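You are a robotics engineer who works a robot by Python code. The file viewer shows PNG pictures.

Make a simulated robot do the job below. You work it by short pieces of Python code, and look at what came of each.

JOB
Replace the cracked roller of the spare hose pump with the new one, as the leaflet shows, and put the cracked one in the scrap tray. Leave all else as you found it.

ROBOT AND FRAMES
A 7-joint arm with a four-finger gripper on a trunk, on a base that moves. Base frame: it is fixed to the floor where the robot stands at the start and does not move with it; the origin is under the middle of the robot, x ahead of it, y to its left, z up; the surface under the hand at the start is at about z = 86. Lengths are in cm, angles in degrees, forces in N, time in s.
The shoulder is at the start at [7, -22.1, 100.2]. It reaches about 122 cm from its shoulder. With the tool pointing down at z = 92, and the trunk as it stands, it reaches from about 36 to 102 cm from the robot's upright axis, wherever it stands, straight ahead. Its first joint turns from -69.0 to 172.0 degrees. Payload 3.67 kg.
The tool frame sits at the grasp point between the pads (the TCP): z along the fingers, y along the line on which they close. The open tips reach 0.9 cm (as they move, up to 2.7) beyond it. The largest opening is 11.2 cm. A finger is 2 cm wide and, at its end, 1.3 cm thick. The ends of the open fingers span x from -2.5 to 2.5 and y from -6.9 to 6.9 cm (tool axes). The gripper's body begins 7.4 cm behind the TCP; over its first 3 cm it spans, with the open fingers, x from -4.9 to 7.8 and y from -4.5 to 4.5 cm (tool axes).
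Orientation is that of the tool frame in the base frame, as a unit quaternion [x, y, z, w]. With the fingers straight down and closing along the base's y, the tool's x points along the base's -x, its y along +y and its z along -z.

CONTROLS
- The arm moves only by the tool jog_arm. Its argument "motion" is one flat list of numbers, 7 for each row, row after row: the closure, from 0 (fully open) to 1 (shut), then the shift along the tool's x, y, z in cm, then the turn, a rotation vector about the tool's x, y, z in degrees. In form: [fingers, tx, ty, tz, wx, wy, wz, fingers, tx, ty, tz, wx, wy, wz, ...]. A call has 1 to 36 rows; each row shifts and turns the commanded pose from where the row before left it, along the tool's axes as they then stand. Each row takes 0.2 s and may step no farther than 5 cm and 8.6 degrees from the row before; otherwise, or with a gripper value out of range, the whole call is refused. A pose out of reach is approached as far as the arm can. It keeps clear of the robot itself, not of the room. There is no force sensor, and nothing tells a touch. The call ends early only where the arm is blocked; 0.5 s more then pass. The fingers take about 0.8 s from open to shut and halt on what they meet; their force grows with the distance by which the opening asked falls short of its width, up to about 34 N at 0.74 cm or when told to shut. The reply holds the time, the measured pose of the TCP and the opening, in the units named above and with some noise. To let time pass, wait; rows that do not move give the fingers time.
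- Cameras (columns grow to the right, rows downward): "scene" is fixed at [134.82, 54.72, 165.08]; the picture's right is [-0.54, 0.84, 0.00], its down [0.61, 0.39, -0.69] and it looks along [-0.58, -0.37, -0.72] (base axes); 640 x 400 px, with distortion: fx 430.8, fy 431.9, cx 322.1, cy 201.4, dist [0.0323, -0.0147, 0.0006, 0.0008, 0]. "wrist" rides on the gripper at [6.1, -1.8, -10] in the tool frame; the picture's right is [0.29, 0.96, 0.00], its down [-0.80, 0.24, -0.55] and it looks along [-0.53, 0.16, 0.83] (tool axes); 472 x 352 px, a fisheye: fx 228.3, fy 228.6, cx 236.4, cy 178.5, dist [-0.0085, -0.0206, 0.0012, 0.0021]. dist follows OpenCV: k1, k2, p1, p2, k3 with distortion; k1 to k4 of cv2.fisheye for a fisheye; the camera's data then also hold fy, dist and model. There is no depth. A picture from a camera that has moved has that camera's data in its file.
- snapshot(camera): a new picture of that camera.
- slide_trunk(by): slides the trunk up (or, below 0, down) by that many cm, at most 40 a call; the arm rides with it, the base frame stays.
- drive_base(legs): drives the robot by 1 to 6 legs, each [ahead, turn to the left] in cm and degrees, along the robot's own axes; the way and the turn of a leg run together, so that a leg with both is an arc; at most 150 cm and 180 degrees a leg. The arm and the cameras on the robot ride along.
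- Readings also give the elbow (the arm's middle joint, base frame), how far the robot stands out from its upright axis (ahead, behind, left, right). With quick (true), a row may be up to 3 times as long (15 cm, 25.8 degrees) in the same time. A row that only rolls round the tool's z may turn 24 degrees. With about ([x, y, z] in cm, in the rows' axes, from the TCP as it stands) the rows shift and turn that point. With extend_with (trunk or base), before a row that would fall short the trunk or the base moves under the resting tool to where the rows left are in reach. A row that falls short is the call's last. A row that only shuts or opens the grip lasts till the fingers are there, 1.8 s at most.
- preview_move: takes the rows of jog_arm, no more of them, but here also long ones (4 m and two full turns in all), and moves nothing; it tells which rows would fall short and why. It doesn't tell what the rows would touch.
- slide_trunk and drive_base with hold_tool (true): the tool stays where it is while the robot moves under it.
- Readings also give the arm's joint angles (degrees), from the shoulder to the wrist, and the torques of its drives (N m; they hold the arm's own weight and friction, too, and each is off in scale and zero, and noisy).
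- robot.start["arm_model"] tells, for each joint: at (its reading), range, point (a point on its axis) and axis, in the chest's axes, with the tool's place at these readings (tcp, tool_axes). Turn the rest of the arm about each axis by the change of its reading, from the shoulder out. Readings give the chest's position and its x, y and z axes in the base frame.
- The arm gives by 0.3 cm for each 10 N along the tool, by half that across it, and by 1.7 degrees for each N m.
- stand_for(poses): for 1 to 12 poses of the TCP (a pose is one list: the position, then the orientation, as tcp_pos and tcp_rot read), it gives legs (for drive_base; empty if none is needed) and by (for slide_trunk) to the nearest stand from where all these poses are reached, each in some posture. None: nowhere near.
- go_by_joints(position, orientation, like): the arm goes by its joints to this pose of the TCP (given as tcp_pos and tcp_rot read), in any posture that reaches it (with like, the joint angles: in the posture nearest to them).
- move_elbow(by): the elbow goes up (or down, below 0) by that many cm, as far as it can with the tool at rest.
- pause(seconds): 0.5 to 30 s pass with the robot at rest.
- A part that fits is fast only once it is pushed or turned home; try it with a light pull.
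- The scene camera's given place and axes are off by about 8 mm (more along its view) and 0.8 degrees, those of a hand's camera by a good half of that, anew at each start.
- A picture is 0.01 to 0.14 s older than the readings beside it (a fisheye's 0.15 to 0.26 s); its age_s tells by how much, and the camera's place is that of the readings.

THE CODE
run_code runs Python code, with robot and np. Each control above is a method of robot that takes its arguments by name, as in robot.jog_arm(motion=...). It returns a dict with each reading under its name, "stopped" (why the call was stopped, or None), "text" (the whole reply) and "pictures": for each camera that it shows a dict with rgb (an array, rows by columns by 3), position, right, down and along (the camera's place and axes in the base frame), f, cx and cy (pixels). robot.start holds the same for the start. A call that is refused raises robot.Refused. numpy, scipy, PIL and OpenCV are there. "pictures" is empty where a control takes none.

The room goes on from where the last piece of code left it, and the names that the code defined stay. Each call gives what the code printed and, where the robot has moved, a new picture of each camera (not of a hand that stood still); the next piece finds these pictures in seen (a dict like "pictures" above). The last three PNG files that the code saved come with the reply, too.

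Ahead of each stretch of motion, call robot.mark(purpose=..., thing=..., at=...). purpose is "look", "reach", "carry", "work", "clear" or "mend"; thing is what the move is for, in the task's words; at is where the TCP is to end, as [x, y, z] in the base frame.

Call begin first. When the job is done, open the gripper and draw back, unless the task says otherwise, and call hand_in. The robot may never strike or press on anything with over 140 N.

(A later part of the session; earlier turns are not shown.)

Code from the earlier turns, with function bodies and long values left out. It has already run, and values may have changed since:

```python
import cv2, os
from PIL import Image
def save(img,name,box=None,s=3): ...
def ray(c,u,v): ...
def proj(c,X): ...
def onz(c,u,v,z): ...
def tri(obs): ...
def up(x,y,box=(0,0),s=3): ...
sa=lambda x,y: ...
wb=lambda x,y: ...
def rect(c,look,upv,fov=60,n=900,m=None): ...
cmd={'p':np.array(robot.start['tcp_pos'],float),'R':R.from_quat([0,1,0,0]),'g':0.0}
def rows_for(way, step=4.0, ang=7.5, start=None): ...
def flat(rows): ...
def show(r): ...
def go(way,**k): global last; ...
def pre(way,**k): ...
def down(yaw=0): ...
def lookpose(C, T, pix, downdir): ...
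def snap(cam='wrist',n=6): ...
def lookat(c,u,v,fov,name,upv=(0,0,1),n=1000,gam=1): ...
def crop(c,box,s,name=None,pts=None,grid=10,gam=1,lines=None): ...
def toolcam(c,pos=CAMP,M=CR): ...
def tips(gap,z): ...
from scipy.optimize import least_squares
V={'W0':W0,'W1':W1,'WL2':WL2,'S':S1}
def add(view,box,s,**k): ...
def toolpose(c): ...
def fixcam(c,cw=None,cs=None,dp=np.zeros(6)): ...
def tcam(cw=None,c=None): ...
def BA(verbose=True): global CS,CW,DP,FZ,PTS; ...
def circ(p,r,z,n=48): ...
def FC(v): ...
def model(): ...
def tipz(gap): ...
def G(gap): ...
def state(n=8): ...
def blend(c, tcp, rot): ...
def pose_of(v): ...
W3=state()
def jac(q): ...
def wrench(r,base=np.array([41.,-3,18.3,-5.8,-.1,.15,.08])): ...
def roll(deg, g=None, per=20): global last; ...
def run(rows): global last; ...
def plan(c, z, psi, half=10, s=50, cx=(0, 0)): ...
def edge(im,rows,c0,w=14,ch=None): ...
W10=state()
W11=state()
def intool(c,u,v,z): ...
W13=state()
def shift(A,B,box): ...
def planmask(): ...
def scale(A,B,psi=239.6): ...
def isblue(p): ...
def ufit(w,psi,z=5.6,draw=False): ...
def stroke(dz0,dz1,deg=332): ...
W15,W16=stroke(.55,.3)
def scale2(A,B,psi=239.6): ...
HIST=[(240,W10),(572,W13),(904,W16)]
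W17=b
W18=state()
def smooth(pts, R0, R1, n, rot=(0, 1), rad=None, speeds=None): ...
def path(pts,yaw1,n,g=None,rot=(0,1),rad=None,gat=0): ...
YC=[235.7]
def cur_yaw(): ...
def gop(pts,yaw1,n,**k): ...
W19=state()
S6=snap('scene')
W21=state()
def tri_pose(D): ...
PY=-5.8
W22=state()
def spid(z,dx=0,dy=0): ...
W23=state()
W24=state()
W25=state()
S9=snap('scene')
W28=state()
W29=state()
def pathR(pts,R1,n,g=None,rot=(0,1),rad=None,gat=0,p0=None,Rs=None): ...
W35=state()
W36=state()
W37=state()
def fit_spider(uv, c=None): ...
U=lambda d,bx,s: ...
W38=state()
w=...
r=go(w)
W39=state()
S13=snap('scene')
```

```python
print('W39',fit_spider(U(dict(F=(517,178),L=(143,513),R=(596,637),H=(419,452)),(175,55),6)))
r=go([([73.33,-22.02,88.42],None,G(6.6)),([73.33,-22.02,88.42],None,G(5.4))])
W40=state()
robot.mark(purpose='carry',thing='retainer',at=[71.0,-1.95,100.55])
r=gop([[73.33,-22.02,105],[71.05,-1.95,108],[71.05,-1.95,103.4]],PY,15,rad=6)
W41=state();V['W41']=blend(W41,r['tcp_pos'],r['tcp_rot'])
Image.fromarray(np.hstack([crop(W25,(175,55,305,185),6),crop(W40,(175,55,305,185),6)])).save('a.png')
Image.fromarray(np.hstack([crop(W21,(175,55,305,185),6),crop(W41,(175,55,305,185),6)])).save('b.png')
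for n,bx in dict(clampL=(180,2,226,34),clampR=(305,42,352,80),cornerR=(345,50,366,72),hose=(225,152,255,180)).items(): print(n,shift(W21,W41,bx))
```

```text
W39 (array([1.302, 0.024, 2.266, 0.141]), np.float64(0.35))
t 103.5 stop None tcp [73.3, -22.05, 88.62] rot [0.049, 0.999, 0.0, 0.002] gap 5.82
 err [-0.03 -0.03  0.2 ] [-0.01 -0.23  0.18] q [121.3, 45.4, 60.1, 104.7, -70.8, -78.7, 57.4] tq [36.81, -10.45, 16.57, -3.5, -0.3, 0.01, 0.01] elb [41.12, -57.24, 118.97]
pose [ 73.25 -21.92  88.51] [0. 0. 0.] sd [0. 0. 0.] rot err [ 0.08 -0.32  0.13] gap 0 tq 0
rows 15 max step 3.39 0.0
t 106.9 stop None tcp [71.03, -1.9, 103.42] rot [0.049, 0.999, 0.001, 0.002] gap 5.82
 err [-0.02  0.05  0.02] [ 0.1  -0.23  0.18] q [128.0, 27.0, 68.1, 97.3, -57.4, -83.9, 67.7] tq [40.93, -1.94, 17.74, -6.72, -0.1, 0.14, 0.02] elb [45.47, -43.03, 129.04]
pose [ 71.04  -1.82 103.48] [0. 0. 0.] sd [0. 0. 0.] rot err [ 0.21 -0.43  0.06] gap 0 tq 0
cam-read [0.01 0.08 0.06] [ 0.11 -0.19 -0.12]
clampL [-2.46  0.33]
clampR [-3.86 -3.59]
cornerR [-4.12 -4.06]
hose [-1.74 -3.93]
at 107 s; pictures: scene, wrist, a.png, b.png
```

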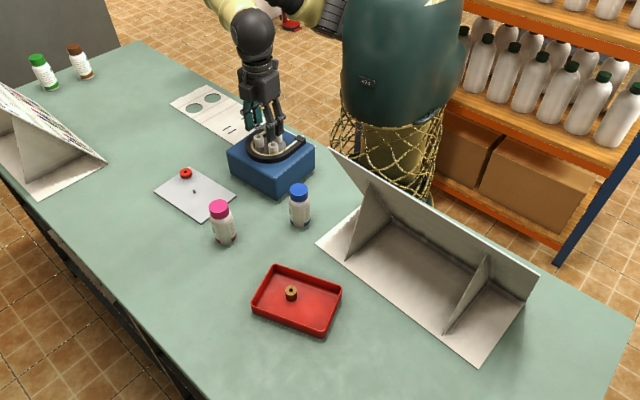

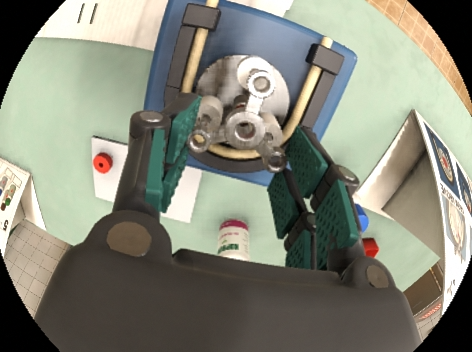

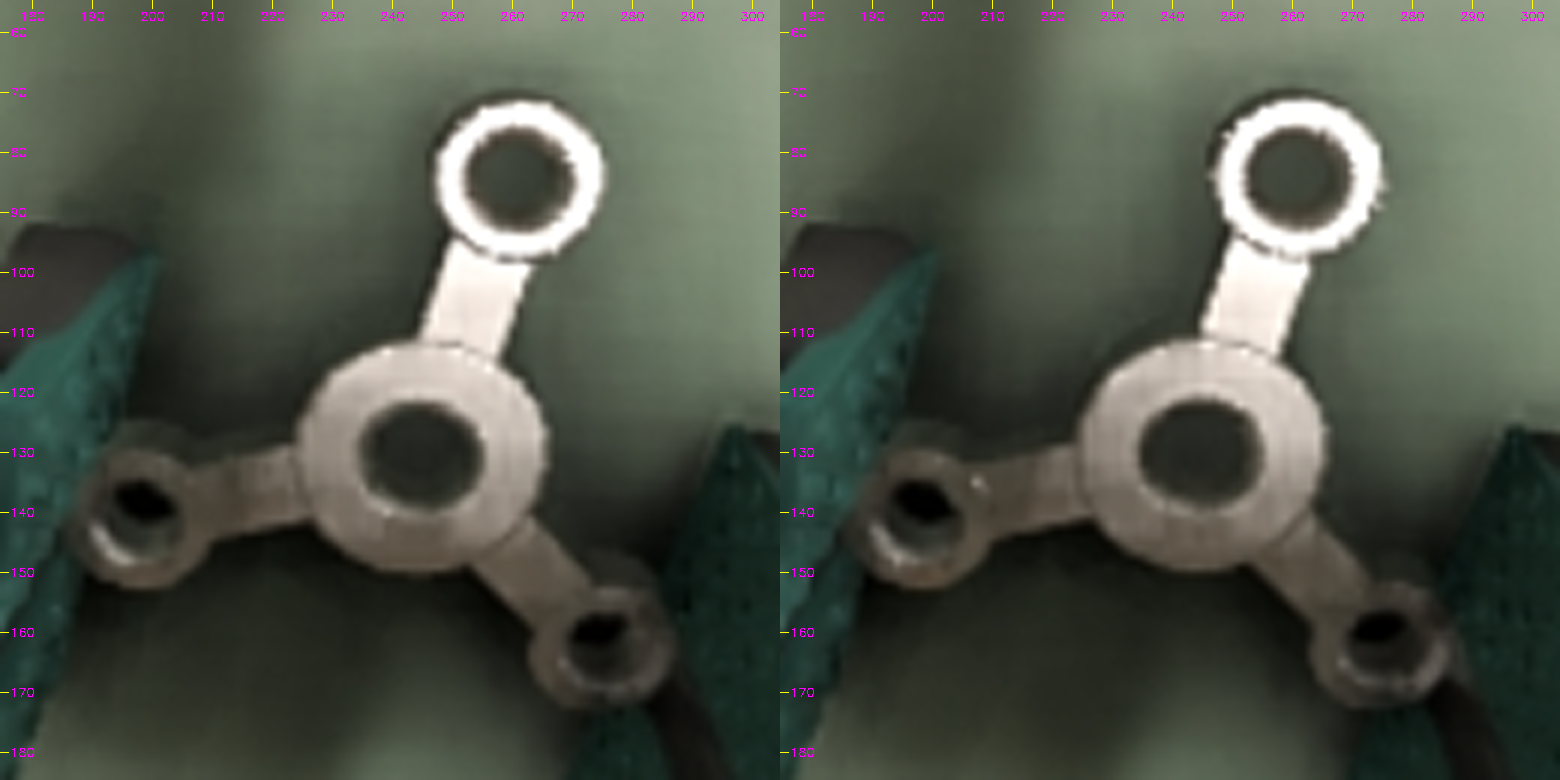

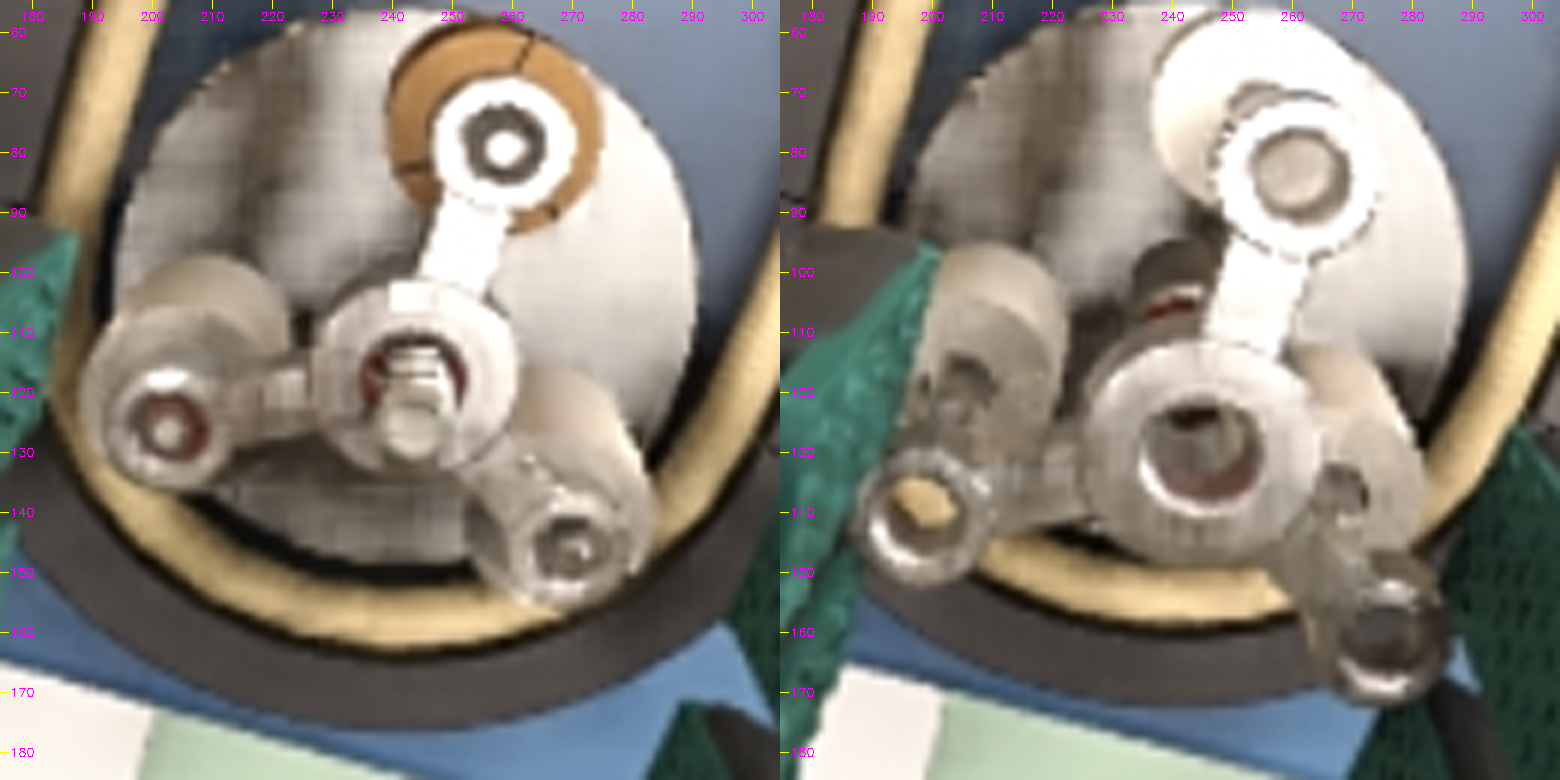

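```python
def rel(A,zA,B,zB,mask,psi=0,cx=(0,0)):
    a=cv2.cvtColor(plan(A,zA,psi,cx=cx),cv2.COLOR_RGB2GRAY).astype(np.float32);b=cv2.cvtColor(plan(B,zB,psi,cx=cx),cv2.COLOR_RGB2GRAY).astype(np.float32)
    a=cv2.GaussianBlur(a,(0,0),3);b=cv2.GaussianBlur(b,(0,0),3)
    a-=cv2.GaussianBlur(a,(0,0),14);b-=cv2.GaussianBlur(b,(0,0),14)
    cc,M=cv2.findTransformECC(a,b,np.eye(2,3,dtype=np.float32),cv2.MOTION_AFFINE,(3,300,1e-7),mask,1)
    d=(M@np.array([500,500,1.])-500)/50
    return dict(x=round(-d[1],3),y=round(d[0],3),rot=round(np.degrees((M[1,0]-M[0,1])/2),2),dz=round((1-(M[0,0]+M[1,1])/2)*(zB+10.15),3),cc=round(cc,3))
m=np.zeros((1000,1000),np.uint8)
cv2.rectangle(m,(175,140),(335,400),255,-1);cv2.rectangle(m,(660,140),(830,400),255,-1);cv2.rectangle(m,(420,790),(600,830),255,-1)
a=plan(W24,5.0,0,cx=(1.35,0));b=plan(W41,7.15,0,cx=(1.35,0))
for im in(a,b): cv2.drawContours(im,cv2.findContours(m,0,2)[0],-1,(0,255,255),1)
Image.fromarray(np.hstack([a,b])).resize((1600,800)).save('a.png')
print('pump seen from W41 minus from W24',rel(W24,5.0,W41,7.15,m,cx=(1.35,0)))
print('W23',rel(W24,5.0,W23,4.3,m,cx=(1.35,0)),'\nW22',rel(W24,5.0,W22,4.3,m,cx=(1.35,0)))
```

```text
pump seen from W41 minus from W24 {'x': np.float64(0.06), 'y': np.float64(-0.128), 'rot': np.float32(0.3), 'dz': np.float32(0.225), 'cc': 0.903}
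W23 {'x': np.float64(0.073), 'y': np.float64(-0.068), 'rot': np.float32(-0.08), 'dz': np.float32(0.27), 'cc': 0.976} 
W22 {'x': np.float64(0.071), 'y': np.float64(-0.077), 'rot': np.float32(-0.07), 'dz': np.float32(0.272), 'cc': 0.975}
at 107 s; pictures: a.png
```

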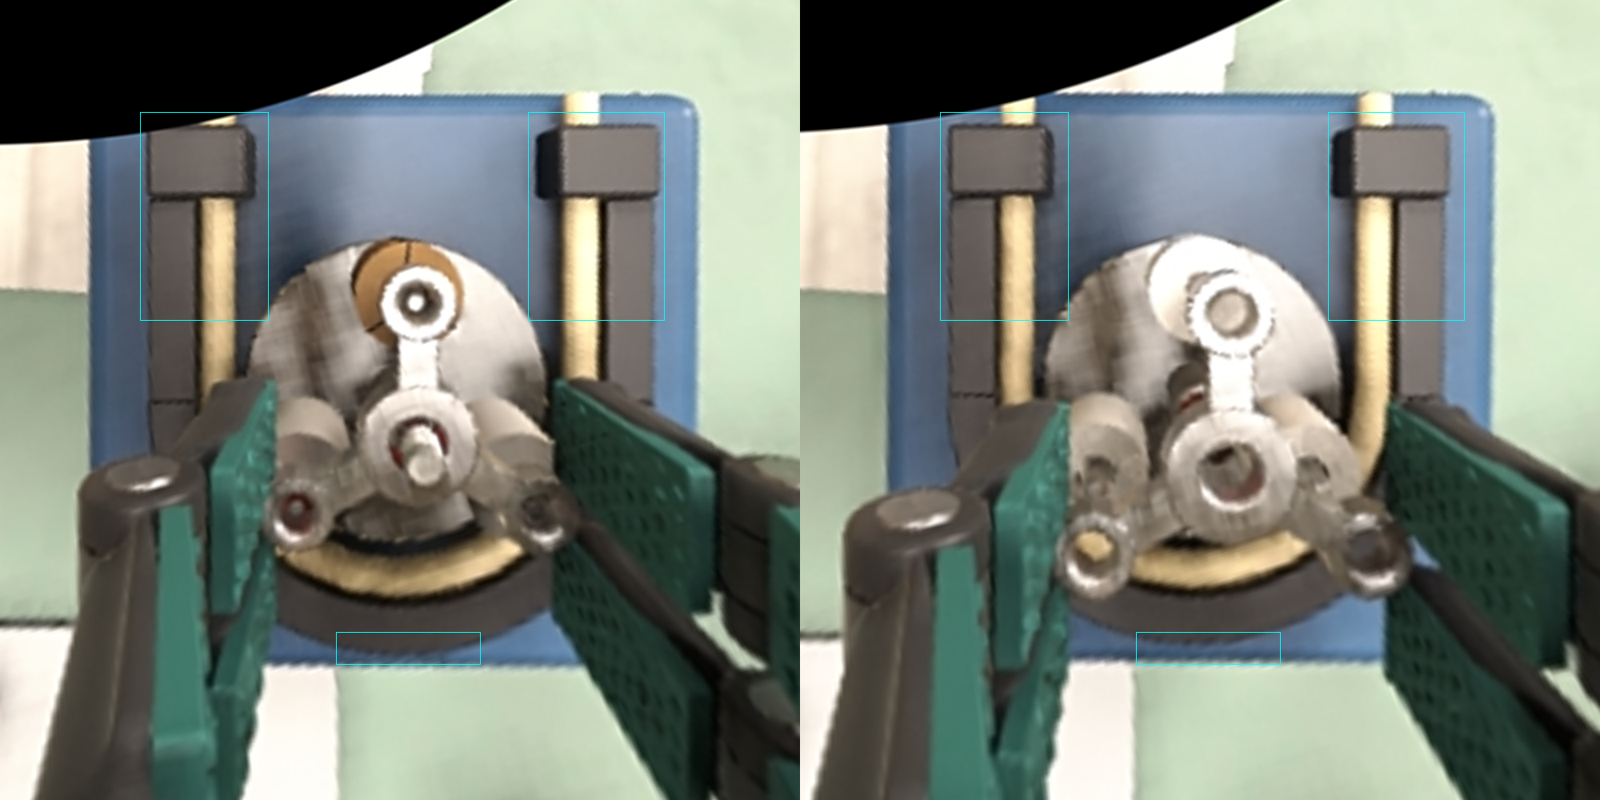

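```python
r=go([([71.05,-2.05,102.9],down(PY-.3),None,.5),([71.07,-2.05,101.5],None,None,.47)]);print(wrench(r))
W42=state()
print(rel(W24,5.0,W42,5.45,m,cx=(1.35,0)),rel(W23,4.3,W42,5.2,m,cx=(1.35,0)))
Image.fromarray(np.hstack([crop(W24,(175,55,305,185),6),crop(W42,(175,55,305,185),6)])).save('a.png')
```

```text
t 108.3 stop None tcp [70.94, -2.05, 101.4] rot [0.054, 0.999, 0.001, 0.002] gap 5.82
 err [-0.13  0.   -0.1 ] [ 0.1  -0.23 -0.09] q [126.9, 27.4, 67.7, 98.5, -58.5, -82.7, 68.7] tq [40.17, -3.11, 17.26, -6.36, -0.19, -0.18, 0.04] elb [45.7, -42.79, 127.71]
[-0.  -1.5 -0.7]
pose [ 70.92  -2.12 101.39] [0. 0. 0.] sd [0. 0. 0.] rot err [ 0.21 -0.29 -0.03] gap 0 tq 0
{'x': np.float64(0.037), 'y': np.float64(0.07), 'rot': np.float32(-0.11), 'dz': np.float32(0.088), 'cc': 0.957} {'x': np.float64(0.048), 'y': np.float64(0.097), 'rot': np.float32(0.18), 'dz': np.float32(0.038), 'cc': 0.919}
at 108 s; pictures: scene, wrist, a.png
```

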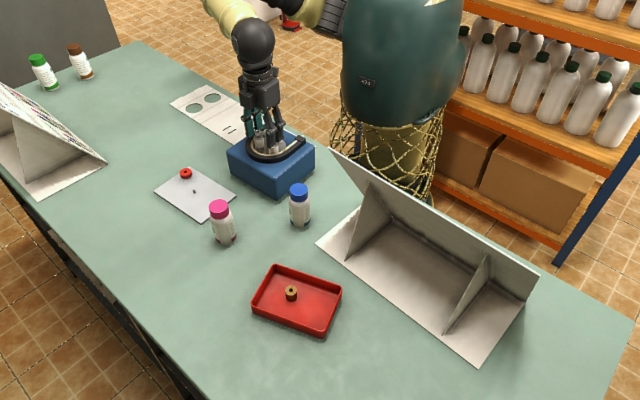

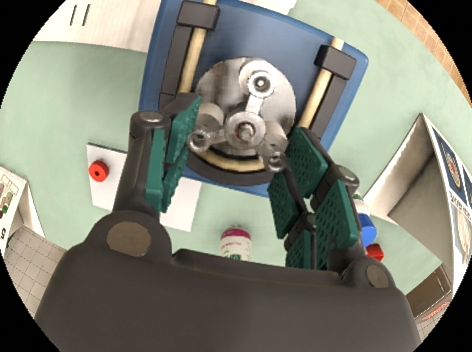

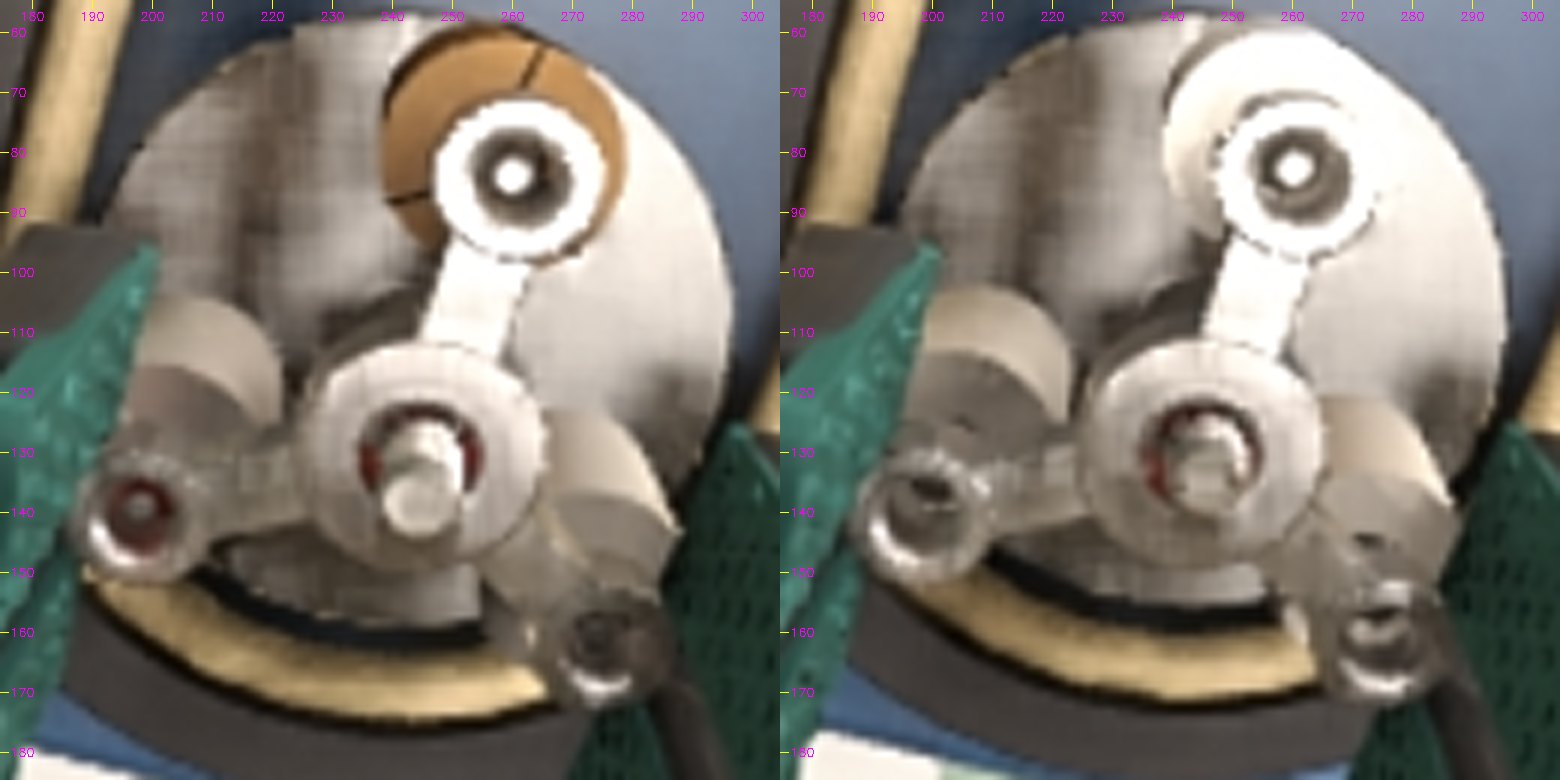

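```python
r=go([([71.08,-1.99,100.5],None,None,.34)]);print(wrench(r))
W43=state()
print(rel(W23,4.3,W43,4.3,m,cx=(1.35,0)))
Image.fromarray(np.hstack([crop(W23,(175,55,305,185),6),crop(W43,(175,55,305,185),6)])).save('a.png')
```

```text
t 109.2 stop None tcp [70.91, -2.14, 100.56] rot [0.054, 0.999, 0.001, 0.002] gap 5.82
 err [-0.17 -0.15  0.06] [ 0.1  -0.23 -0.09] q [126.7, 27.4, 67.2, 98.8, -58.8, -81.9, 68.9] tq [38.43, -3.93, 16.15, -5.72, 0.14, 0.27, 0.14] elb [46.19, -43.15, 127.51]
[-0.1  0.7 -3.7]
pose [ 70.91  -2.03 100.65] [0. 0. 0.] sd [0. 0. 0.] rot err [ 0.25 -0.39 -0.07] gap 0 tq 0
{'x': np.float64(0.061), 'y': np.float64(0.098), 'rot': np.float32(-0.29), 'dz': np.float32(0.046), 'cc': 0.993}
at 109 s; pictures: scene, wrist, a.png
```

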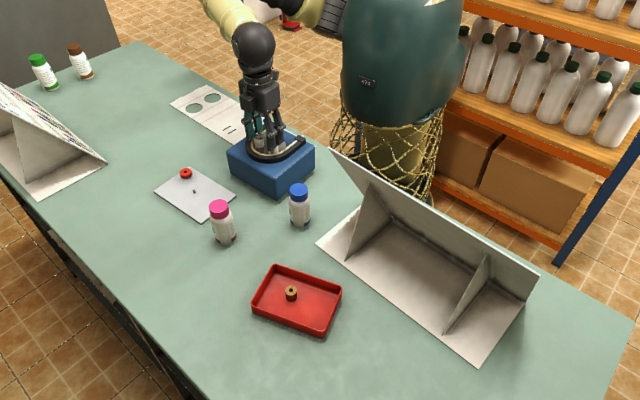

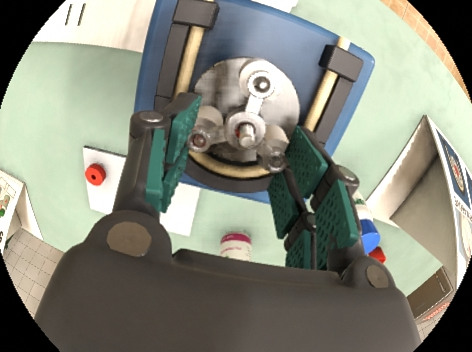

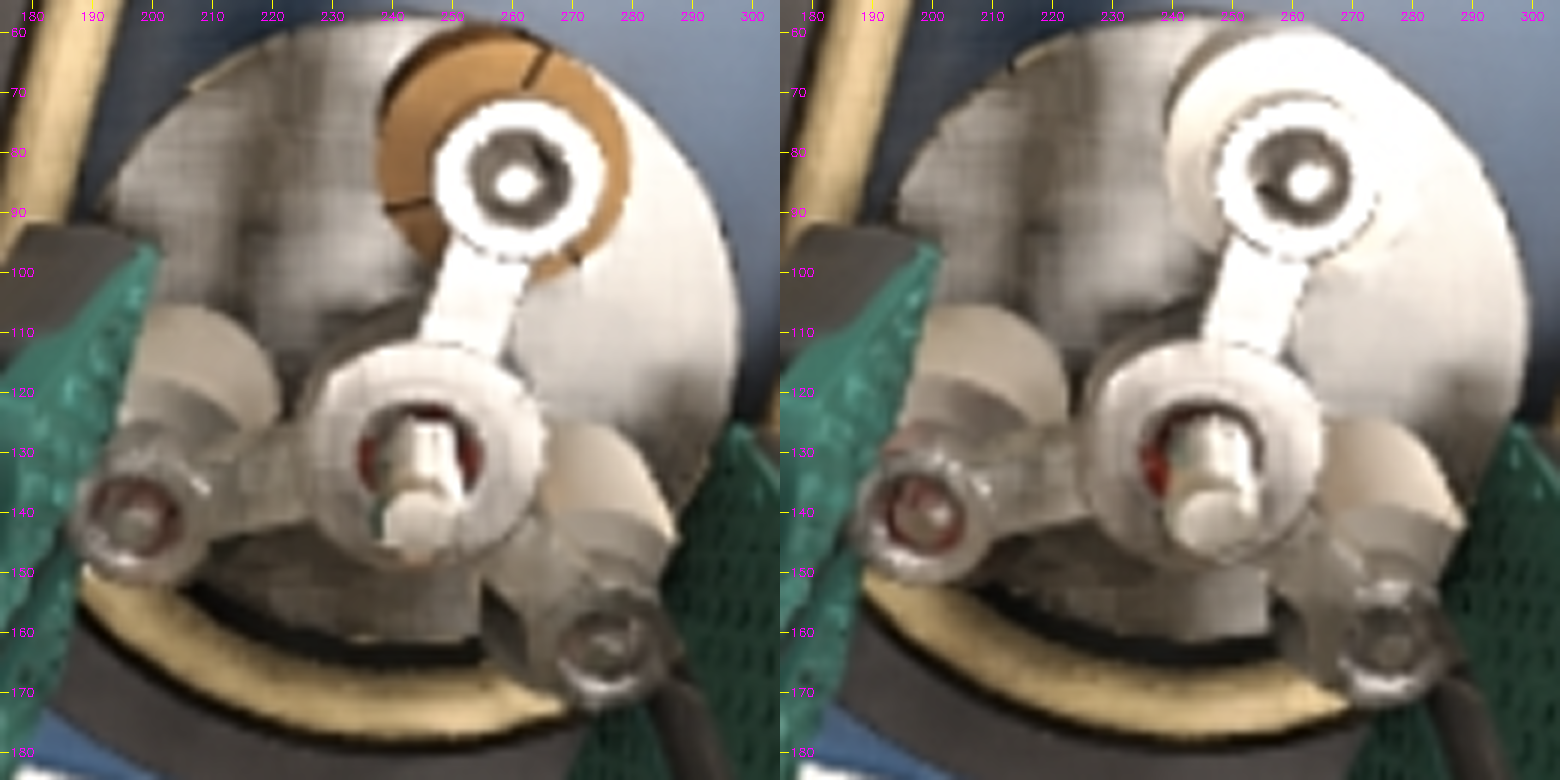

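```python
robot.mark(purpose='clear',thing='retainer',at=[71.08,-1.99,100.5])
r=go([(cmd['p'],None,G(7.0))])
W44=state()
robot.mark(purpose='reach',thing='red cap',at=[83.35,-19.83,89.72])
YC[0]=PY-.3
r=gop([[71.08,-1.99,107],[83.42,-19.78,105],[83.42,-19.78,91.0]],116,20,rot=(.12,.86),rad=5,g=G(4.6),gat=6)
r=go([([83.42,-19.78,89.72],None,None,.65)]) if False else r
W45=state();V45=blend(W45,r['tcp_pos'],r['tcp_rot'])
Image.fromarray(np.hstack([crop(W22,(175,55,305,185),6),crop(W44,(175,55,305,185),6)])).save('a.png')
zc=toolpose(V45)[0][2]-89.77+1.4
crop(W45,(185,95,295,205),9,'b.png',lines=[proj(tcam(),circ([0,0],1.5,zc)),proj(tcam(),circ([0,0],.41,zc))])
S14=snap('scene');Image.fromarray(np.hstack([crop(S6,(245,115,305,165),13),crop(S14,(245,115,305,165),13)])).save('c.png')
```

```text
t 109.8 stop None tcp [70.89, -2.06, 100.63] rot [0.054, 0.999, 0.0, 0.001] gap 7.04
 err [-0.19 -0.07  0.13] [-0.01 -0.11 -0.09] q [126.7, 27.3, 67.1, 98.9, -58.9, -81.8, 68.9] tq [40.31, -2.46, 17.41, -6.17, -0.16, 0.2, 0.07] elb [46.12, -43.19, 127.39]
pose [ 70.93  -2.   100.62] [0. 0. 0.] sd [0. 0. 0.] rot err [ 0.1  -0.33 -0.09] gap 0 tq 0
rows 20 max step 2.59 8.3
t 114.2 stop None tcp [83.25, -19.96, 91.03] rot [0.848, -0.529, -0.001, -0.002] gap 4.64
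 err [-0.17 -0.18  0.03] [ 0.26 -0.02  0.09] q [108.4, 39.2, 76.7, 87.4, -75.8, -89.2, -69.7] tq [44.61, -6.21, 19.88, -3.29, -0.15, 0.28, 0.08] elb [47.74, -52.53, 112.71]
pose [ 83.31 -19.99  90.93] [0. 0. 0.] sd [0. 0. 0.] rot err [0.09 0.23 0.09] gap 0 tq 0
cam-read [ 0.06 -0.03 -0.1 ] [-0.17  0.26  0.01]
at 114 s; pictures: scene, wrist, a.png, b.png, c.png
```

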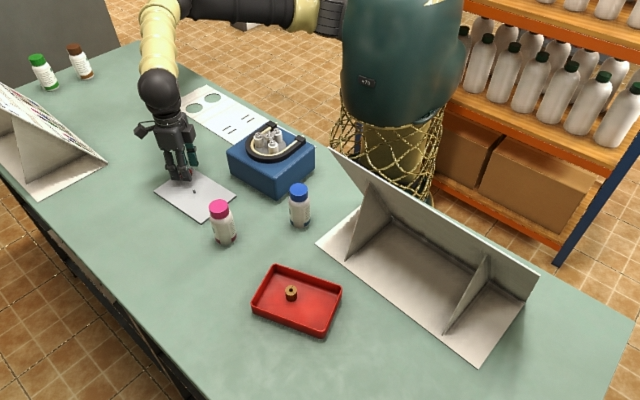

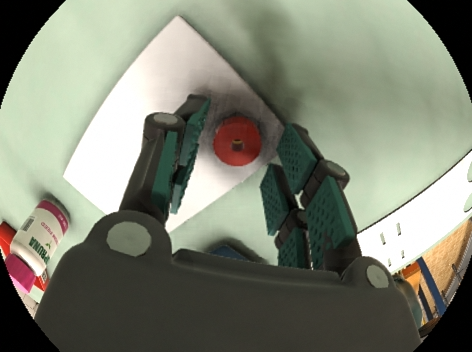

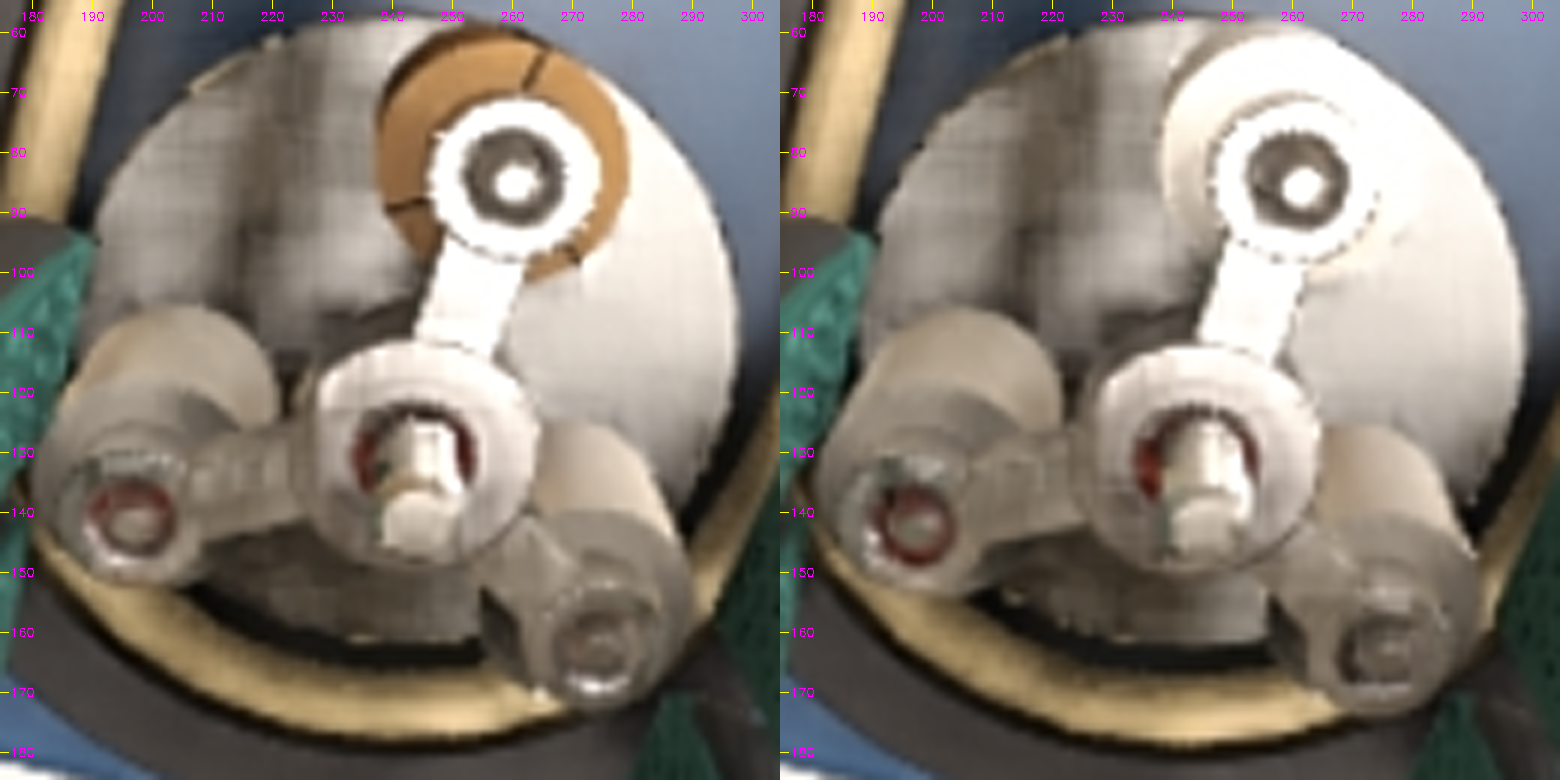

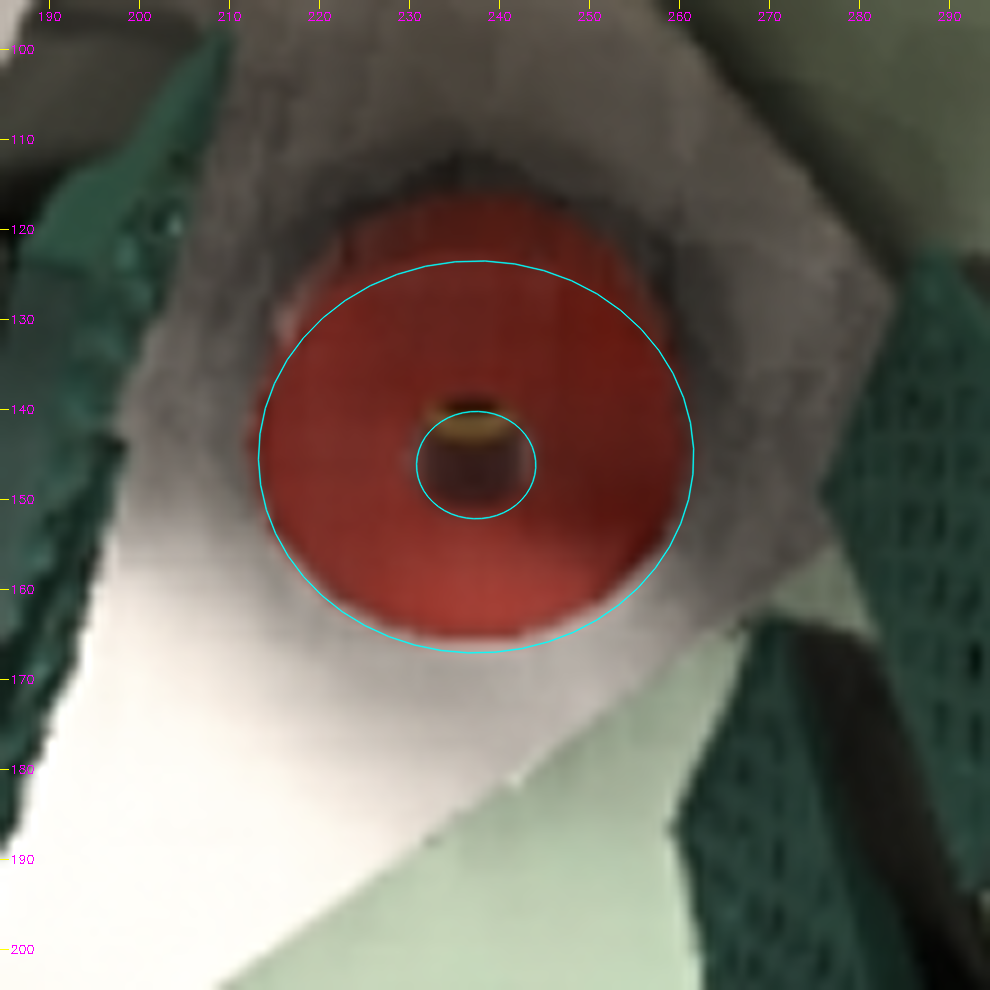

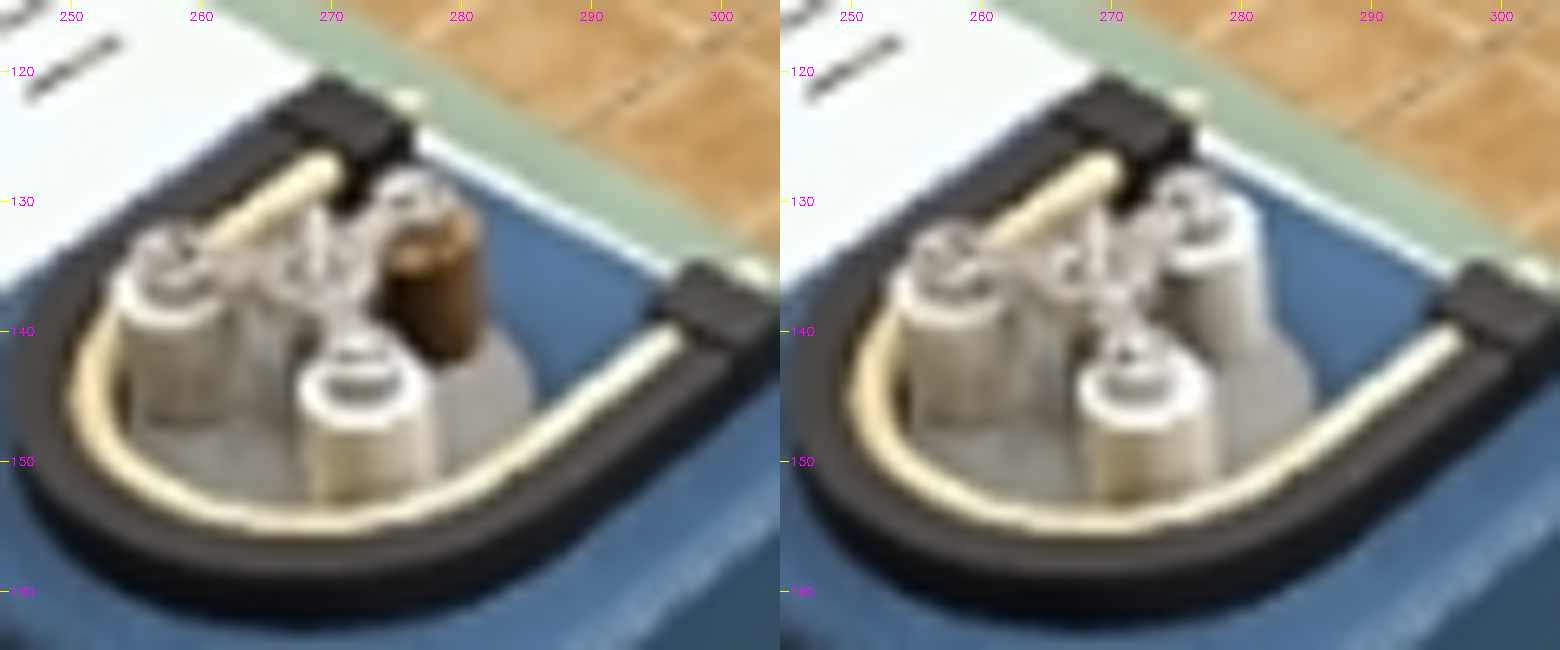

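```python
r=go([([83.46,-19.76,89.65],None,None,.7),([83.46,-19.76,89.65],None,G(2.0))])
W46=state()
robot.mark(purpose='carry',thing='red cap',at=[69.62,-1.85,102.4])
r=gop([[83.46,-19.76,105],[69.68,-1.85,109],[69.68,-1.85,104.0]],235.7,20,rot=(.12,.88),rad=5)
W47=state()
Image.fromarray(np.hstack([crop(W18,(185,70,305,210),6),crop(W47,(185,70,305,210),6)])).save('a.png')
Image.fromarray(np.hstack([crop(W19,(205,110,275,190),9),crop(W46,(205,110,275,190),9)])).save('b.png')
pm=planmask()
for n,w,z in (('W11',W11,6.3),('W13',W13,6.35),('W16',W16,6.4),('W17',W17,6.8),('W18',W18,7.18),('W47',W47,8.3)): print(n,rel(W10,6.3,w,z,pm,psi=239.6))
```

```text
t 115.4 stop None tcp [83.29, -19.87, 89.57] rot [0.848, -0.529, -0.002, -0.001] gap 2.75
 err [-0.17 -0.11 -0.08] [0.22 0.13 0.09] q [107.8, 39.2, 76.0, 87.7, -76.0, -88.2, -69.5] tq [45.12, -5.59, 19.9, -2.44, -0.25, 0.2, 0.1] elb [47.53, -52.2, 112.33]
pose [ 83.4  -19.81  89.61] [0. 0. 0.] sd [0. 0. 0.] rot err [0.18 0.33 0.2 ] gap 0 tq 0
rows 20 max step 2.69 7.9
t 119.8 stop None tcp [69.65, -1.87, 104.06] rot [0.884, 0.468, 0.0, 0.001] gap 2.75
 err [-0.03 -0.02  0.06] [-0.1  -0.05  0.09] q [113.0, 30.2, 89.4, 98.8, -68.6, -97.8, -165.8] tq [42.2, -1.85, 19.4, -4.16, -0.21, 0.2, 0.1] elb [50.16, -45.06, 118.44]
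pose [ 69.63  -1.84 104.05] [0. 0. 0.] sd [0. 0. 0.] rot err [-0.33 -0.04 -0.  ] gap 0 tq 0
W11 {'x': np.float64(-0.072), 'y': np.float64(0.071), 'rot': np.float32(1.55), 'dz': np.float32(0.062), 'cc': 0.954}
W13 {'x': np.float64(-0.018), 'y': np.float64(0.006), 'rot': np.float32(0.42), 'dz': np.float32(0.002), 'cc': 0.989}
W16 {'x': np.float64(-0.005), 'y': np.float64(0.014), 'rot': np.float32(-0.48), 'dz': np.float32(-0.016), 'cc': 0.977}
W17 {'x': np.float64(-0.03), 'y': np.float64(-0.011), 'rot': np.float32(1.51), 'dz': np.float32(0.018), 'cc': 0.923}
W18 {'x': np.float64(-0.017), 'y': np.float64(-0.007), 'rot': np.float32(1.74), 'dz': np.float32(0.101), 'cc': 0.897}
W47 {'x': np.float64(-0.029), 'y': np.float64(0.096), 'rot': np.float32(1.55), 'dz': np.float32(0.11), 'cc': 0.887}
at 120 s; pictures: scene, wrist, a.png, b.png
```

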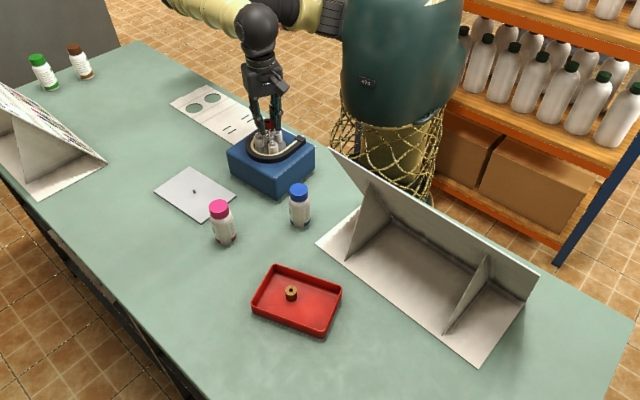

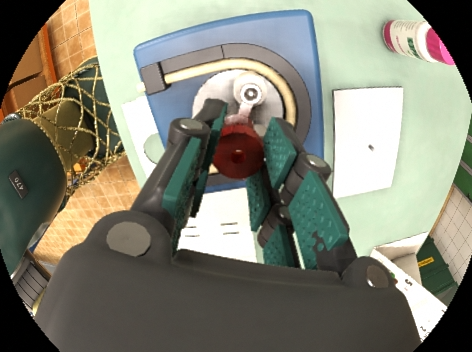

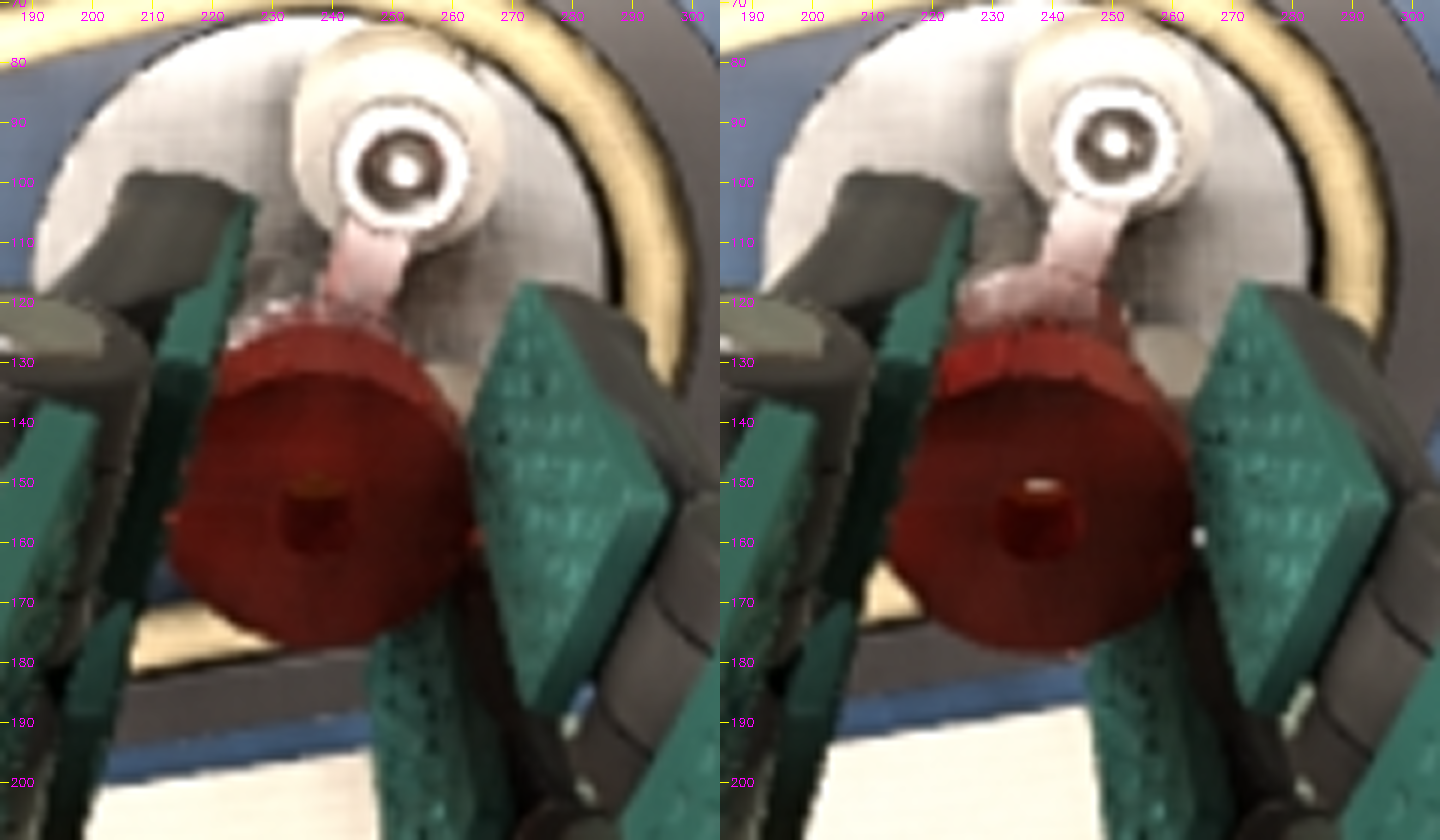

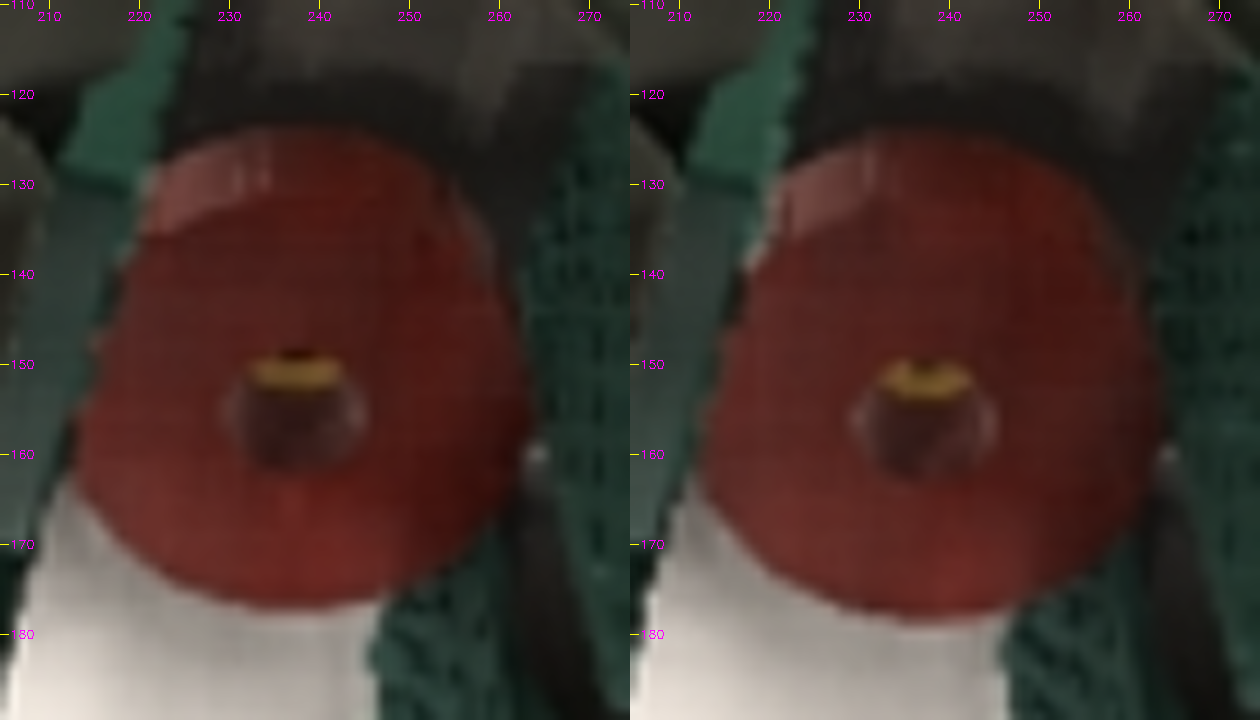

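```python
r=go([([69.67,-1.80,103.4],None,None,.6),([69.67,-1.80,102.5],None,None,.3)]);print(wrench(r))
W48=state();print(rel(W10,6.3,W48,6.9,pm,psi=239.6))
Image.fromarray(np.hstack([crop(W17,(185,70,305,210),6),crop(W48,(185,70,305,210),6)])).save('a.png')
```

```text
t 121.1 stop None tcp [69.52, -1.94, 102.56] rot [0.884, 0.468, 0.0, 0.001] gap 2.75
 err [-0.15 -0.14  0.06] [-0.1  -0.05  0.09] q [111.8, 30.5, 89.5, 99.7, -69.7, -97.2, -165.3] tq [41.5, -1.44, 19.81, -3.84, -0.14, 0.22, 0.05] elb [50.58, -45.27, 117.68]
[-0.6  0.3  1. ]
pose [ 69.49  -1.86 102.54] [0. 0. 0.] sd [0. 0. 0.] rot err [-0.33 -0.03  0.02] gap 0 tq 0
{'x': np.float64(-0.059), 'y': np.float64(-0.023), 'rot': np.float32(1.56), 'dz': np.float32(0.017), 'cc': 0.914}
at 121 s; pictures: scene, wrist, a.png
```

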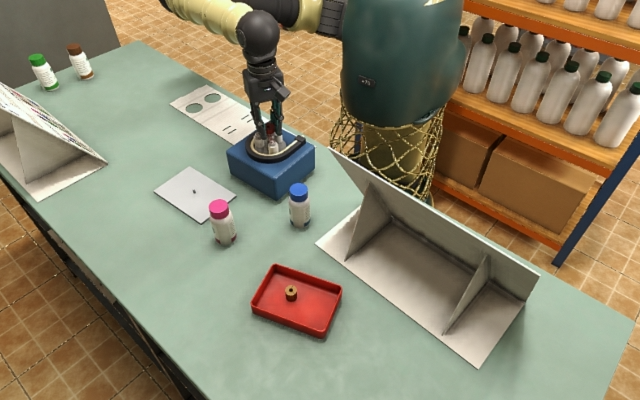

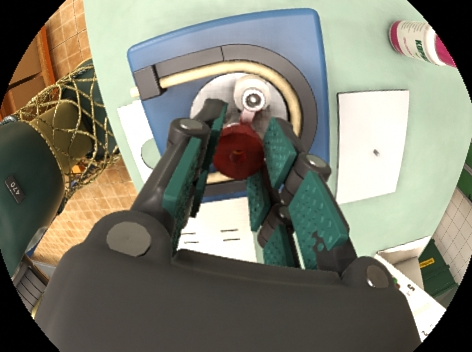

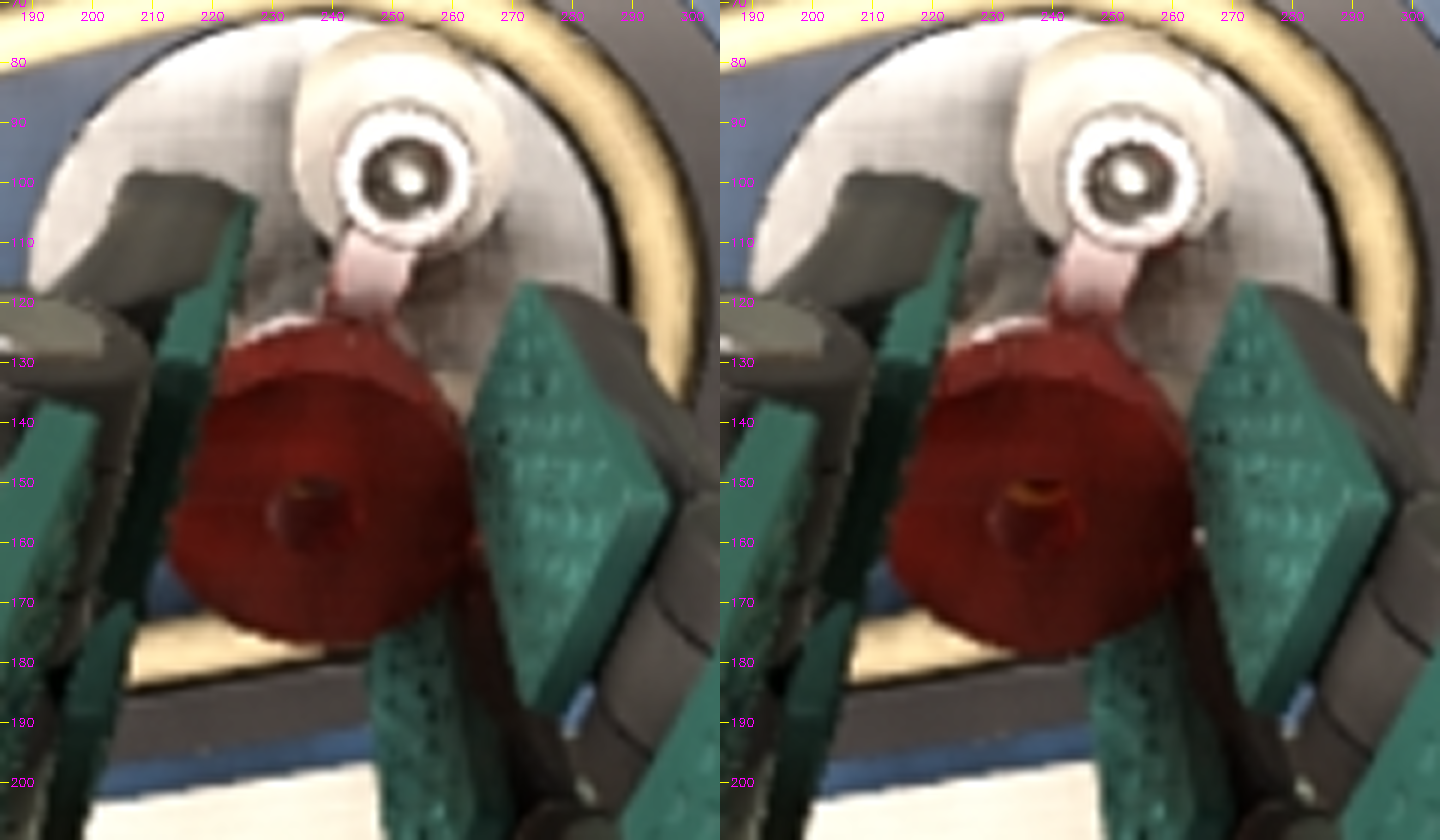

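```python
def capedge(w):
    im=w['rgb'].astype(float);red=(im[...,0]-im[...,1]*1.8)
    col=(im[168:186,233:241,1]/(im[168:186,233:241,0]+1)).mean(1);i=np.argmax(col>.6)
    return round(168+i-1+(.6-col[i-1])/(col[i]-col[i-1]),2)
r=go([([69.67,-1.81,101.9],None,None,.2)]);print(wrench(r))
W49=state();print(rel(W10,6.3,W49,6.3,pm,psi=239.6),[capedge(w) for w in (W3,W10,W13,W16,HIST[3][1],W17,W48,W49)])
Image.fromarray(np.hstack([crop(W10,(185,70,305,210),6),crop(W49,(185,70,305,210),6)])).save('a.png')
Image.fromarray(np.hstack([crop(w,(222,138,254,170),11,gam=.6,grid=5) for w in (W10,HIST[3][1],W17,W49)])).save('c.png')
```

```text
t 122.1 stop None tcp [69.59, -1.92, 102.15] rot [0.884, 0.468, -0.001, 0.001] gap 2.75
 err [-0.08 -0.11  0.25] [-0.15  0.05  0.09] q [111.6, 30.5, 89.2, 99.9, -69.9, -96.8, -165.3] tq [38.63, -4.56, 16.83, -2.06, 0.17, 0.41, 0.15] elb [50.15, -45.55, 117.59]
[-1.8  1.8 -5.1]
pose [ 69.53  -1.83 102.2 ] [0. 0. 0.] sd [0. 0. 0.] rot err [-0.24 -0.01  0.09] gap 0 tq 0
{'x': np.float64(-0.018), 'y': np.float64(0.047), 'rot': np.float32(1.61), 'dz': np.float32(0.122), 'cc': 0.95} [np.float64(176.13), np.float64(175.82), np.float64(175.91), np.float64(176.27), np.float64(177.01), np.float64(176.81), np.float64(179.12), np.float64(177.59)]
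at 122 s; pictures: scene, wrist, a.png, c.png
```

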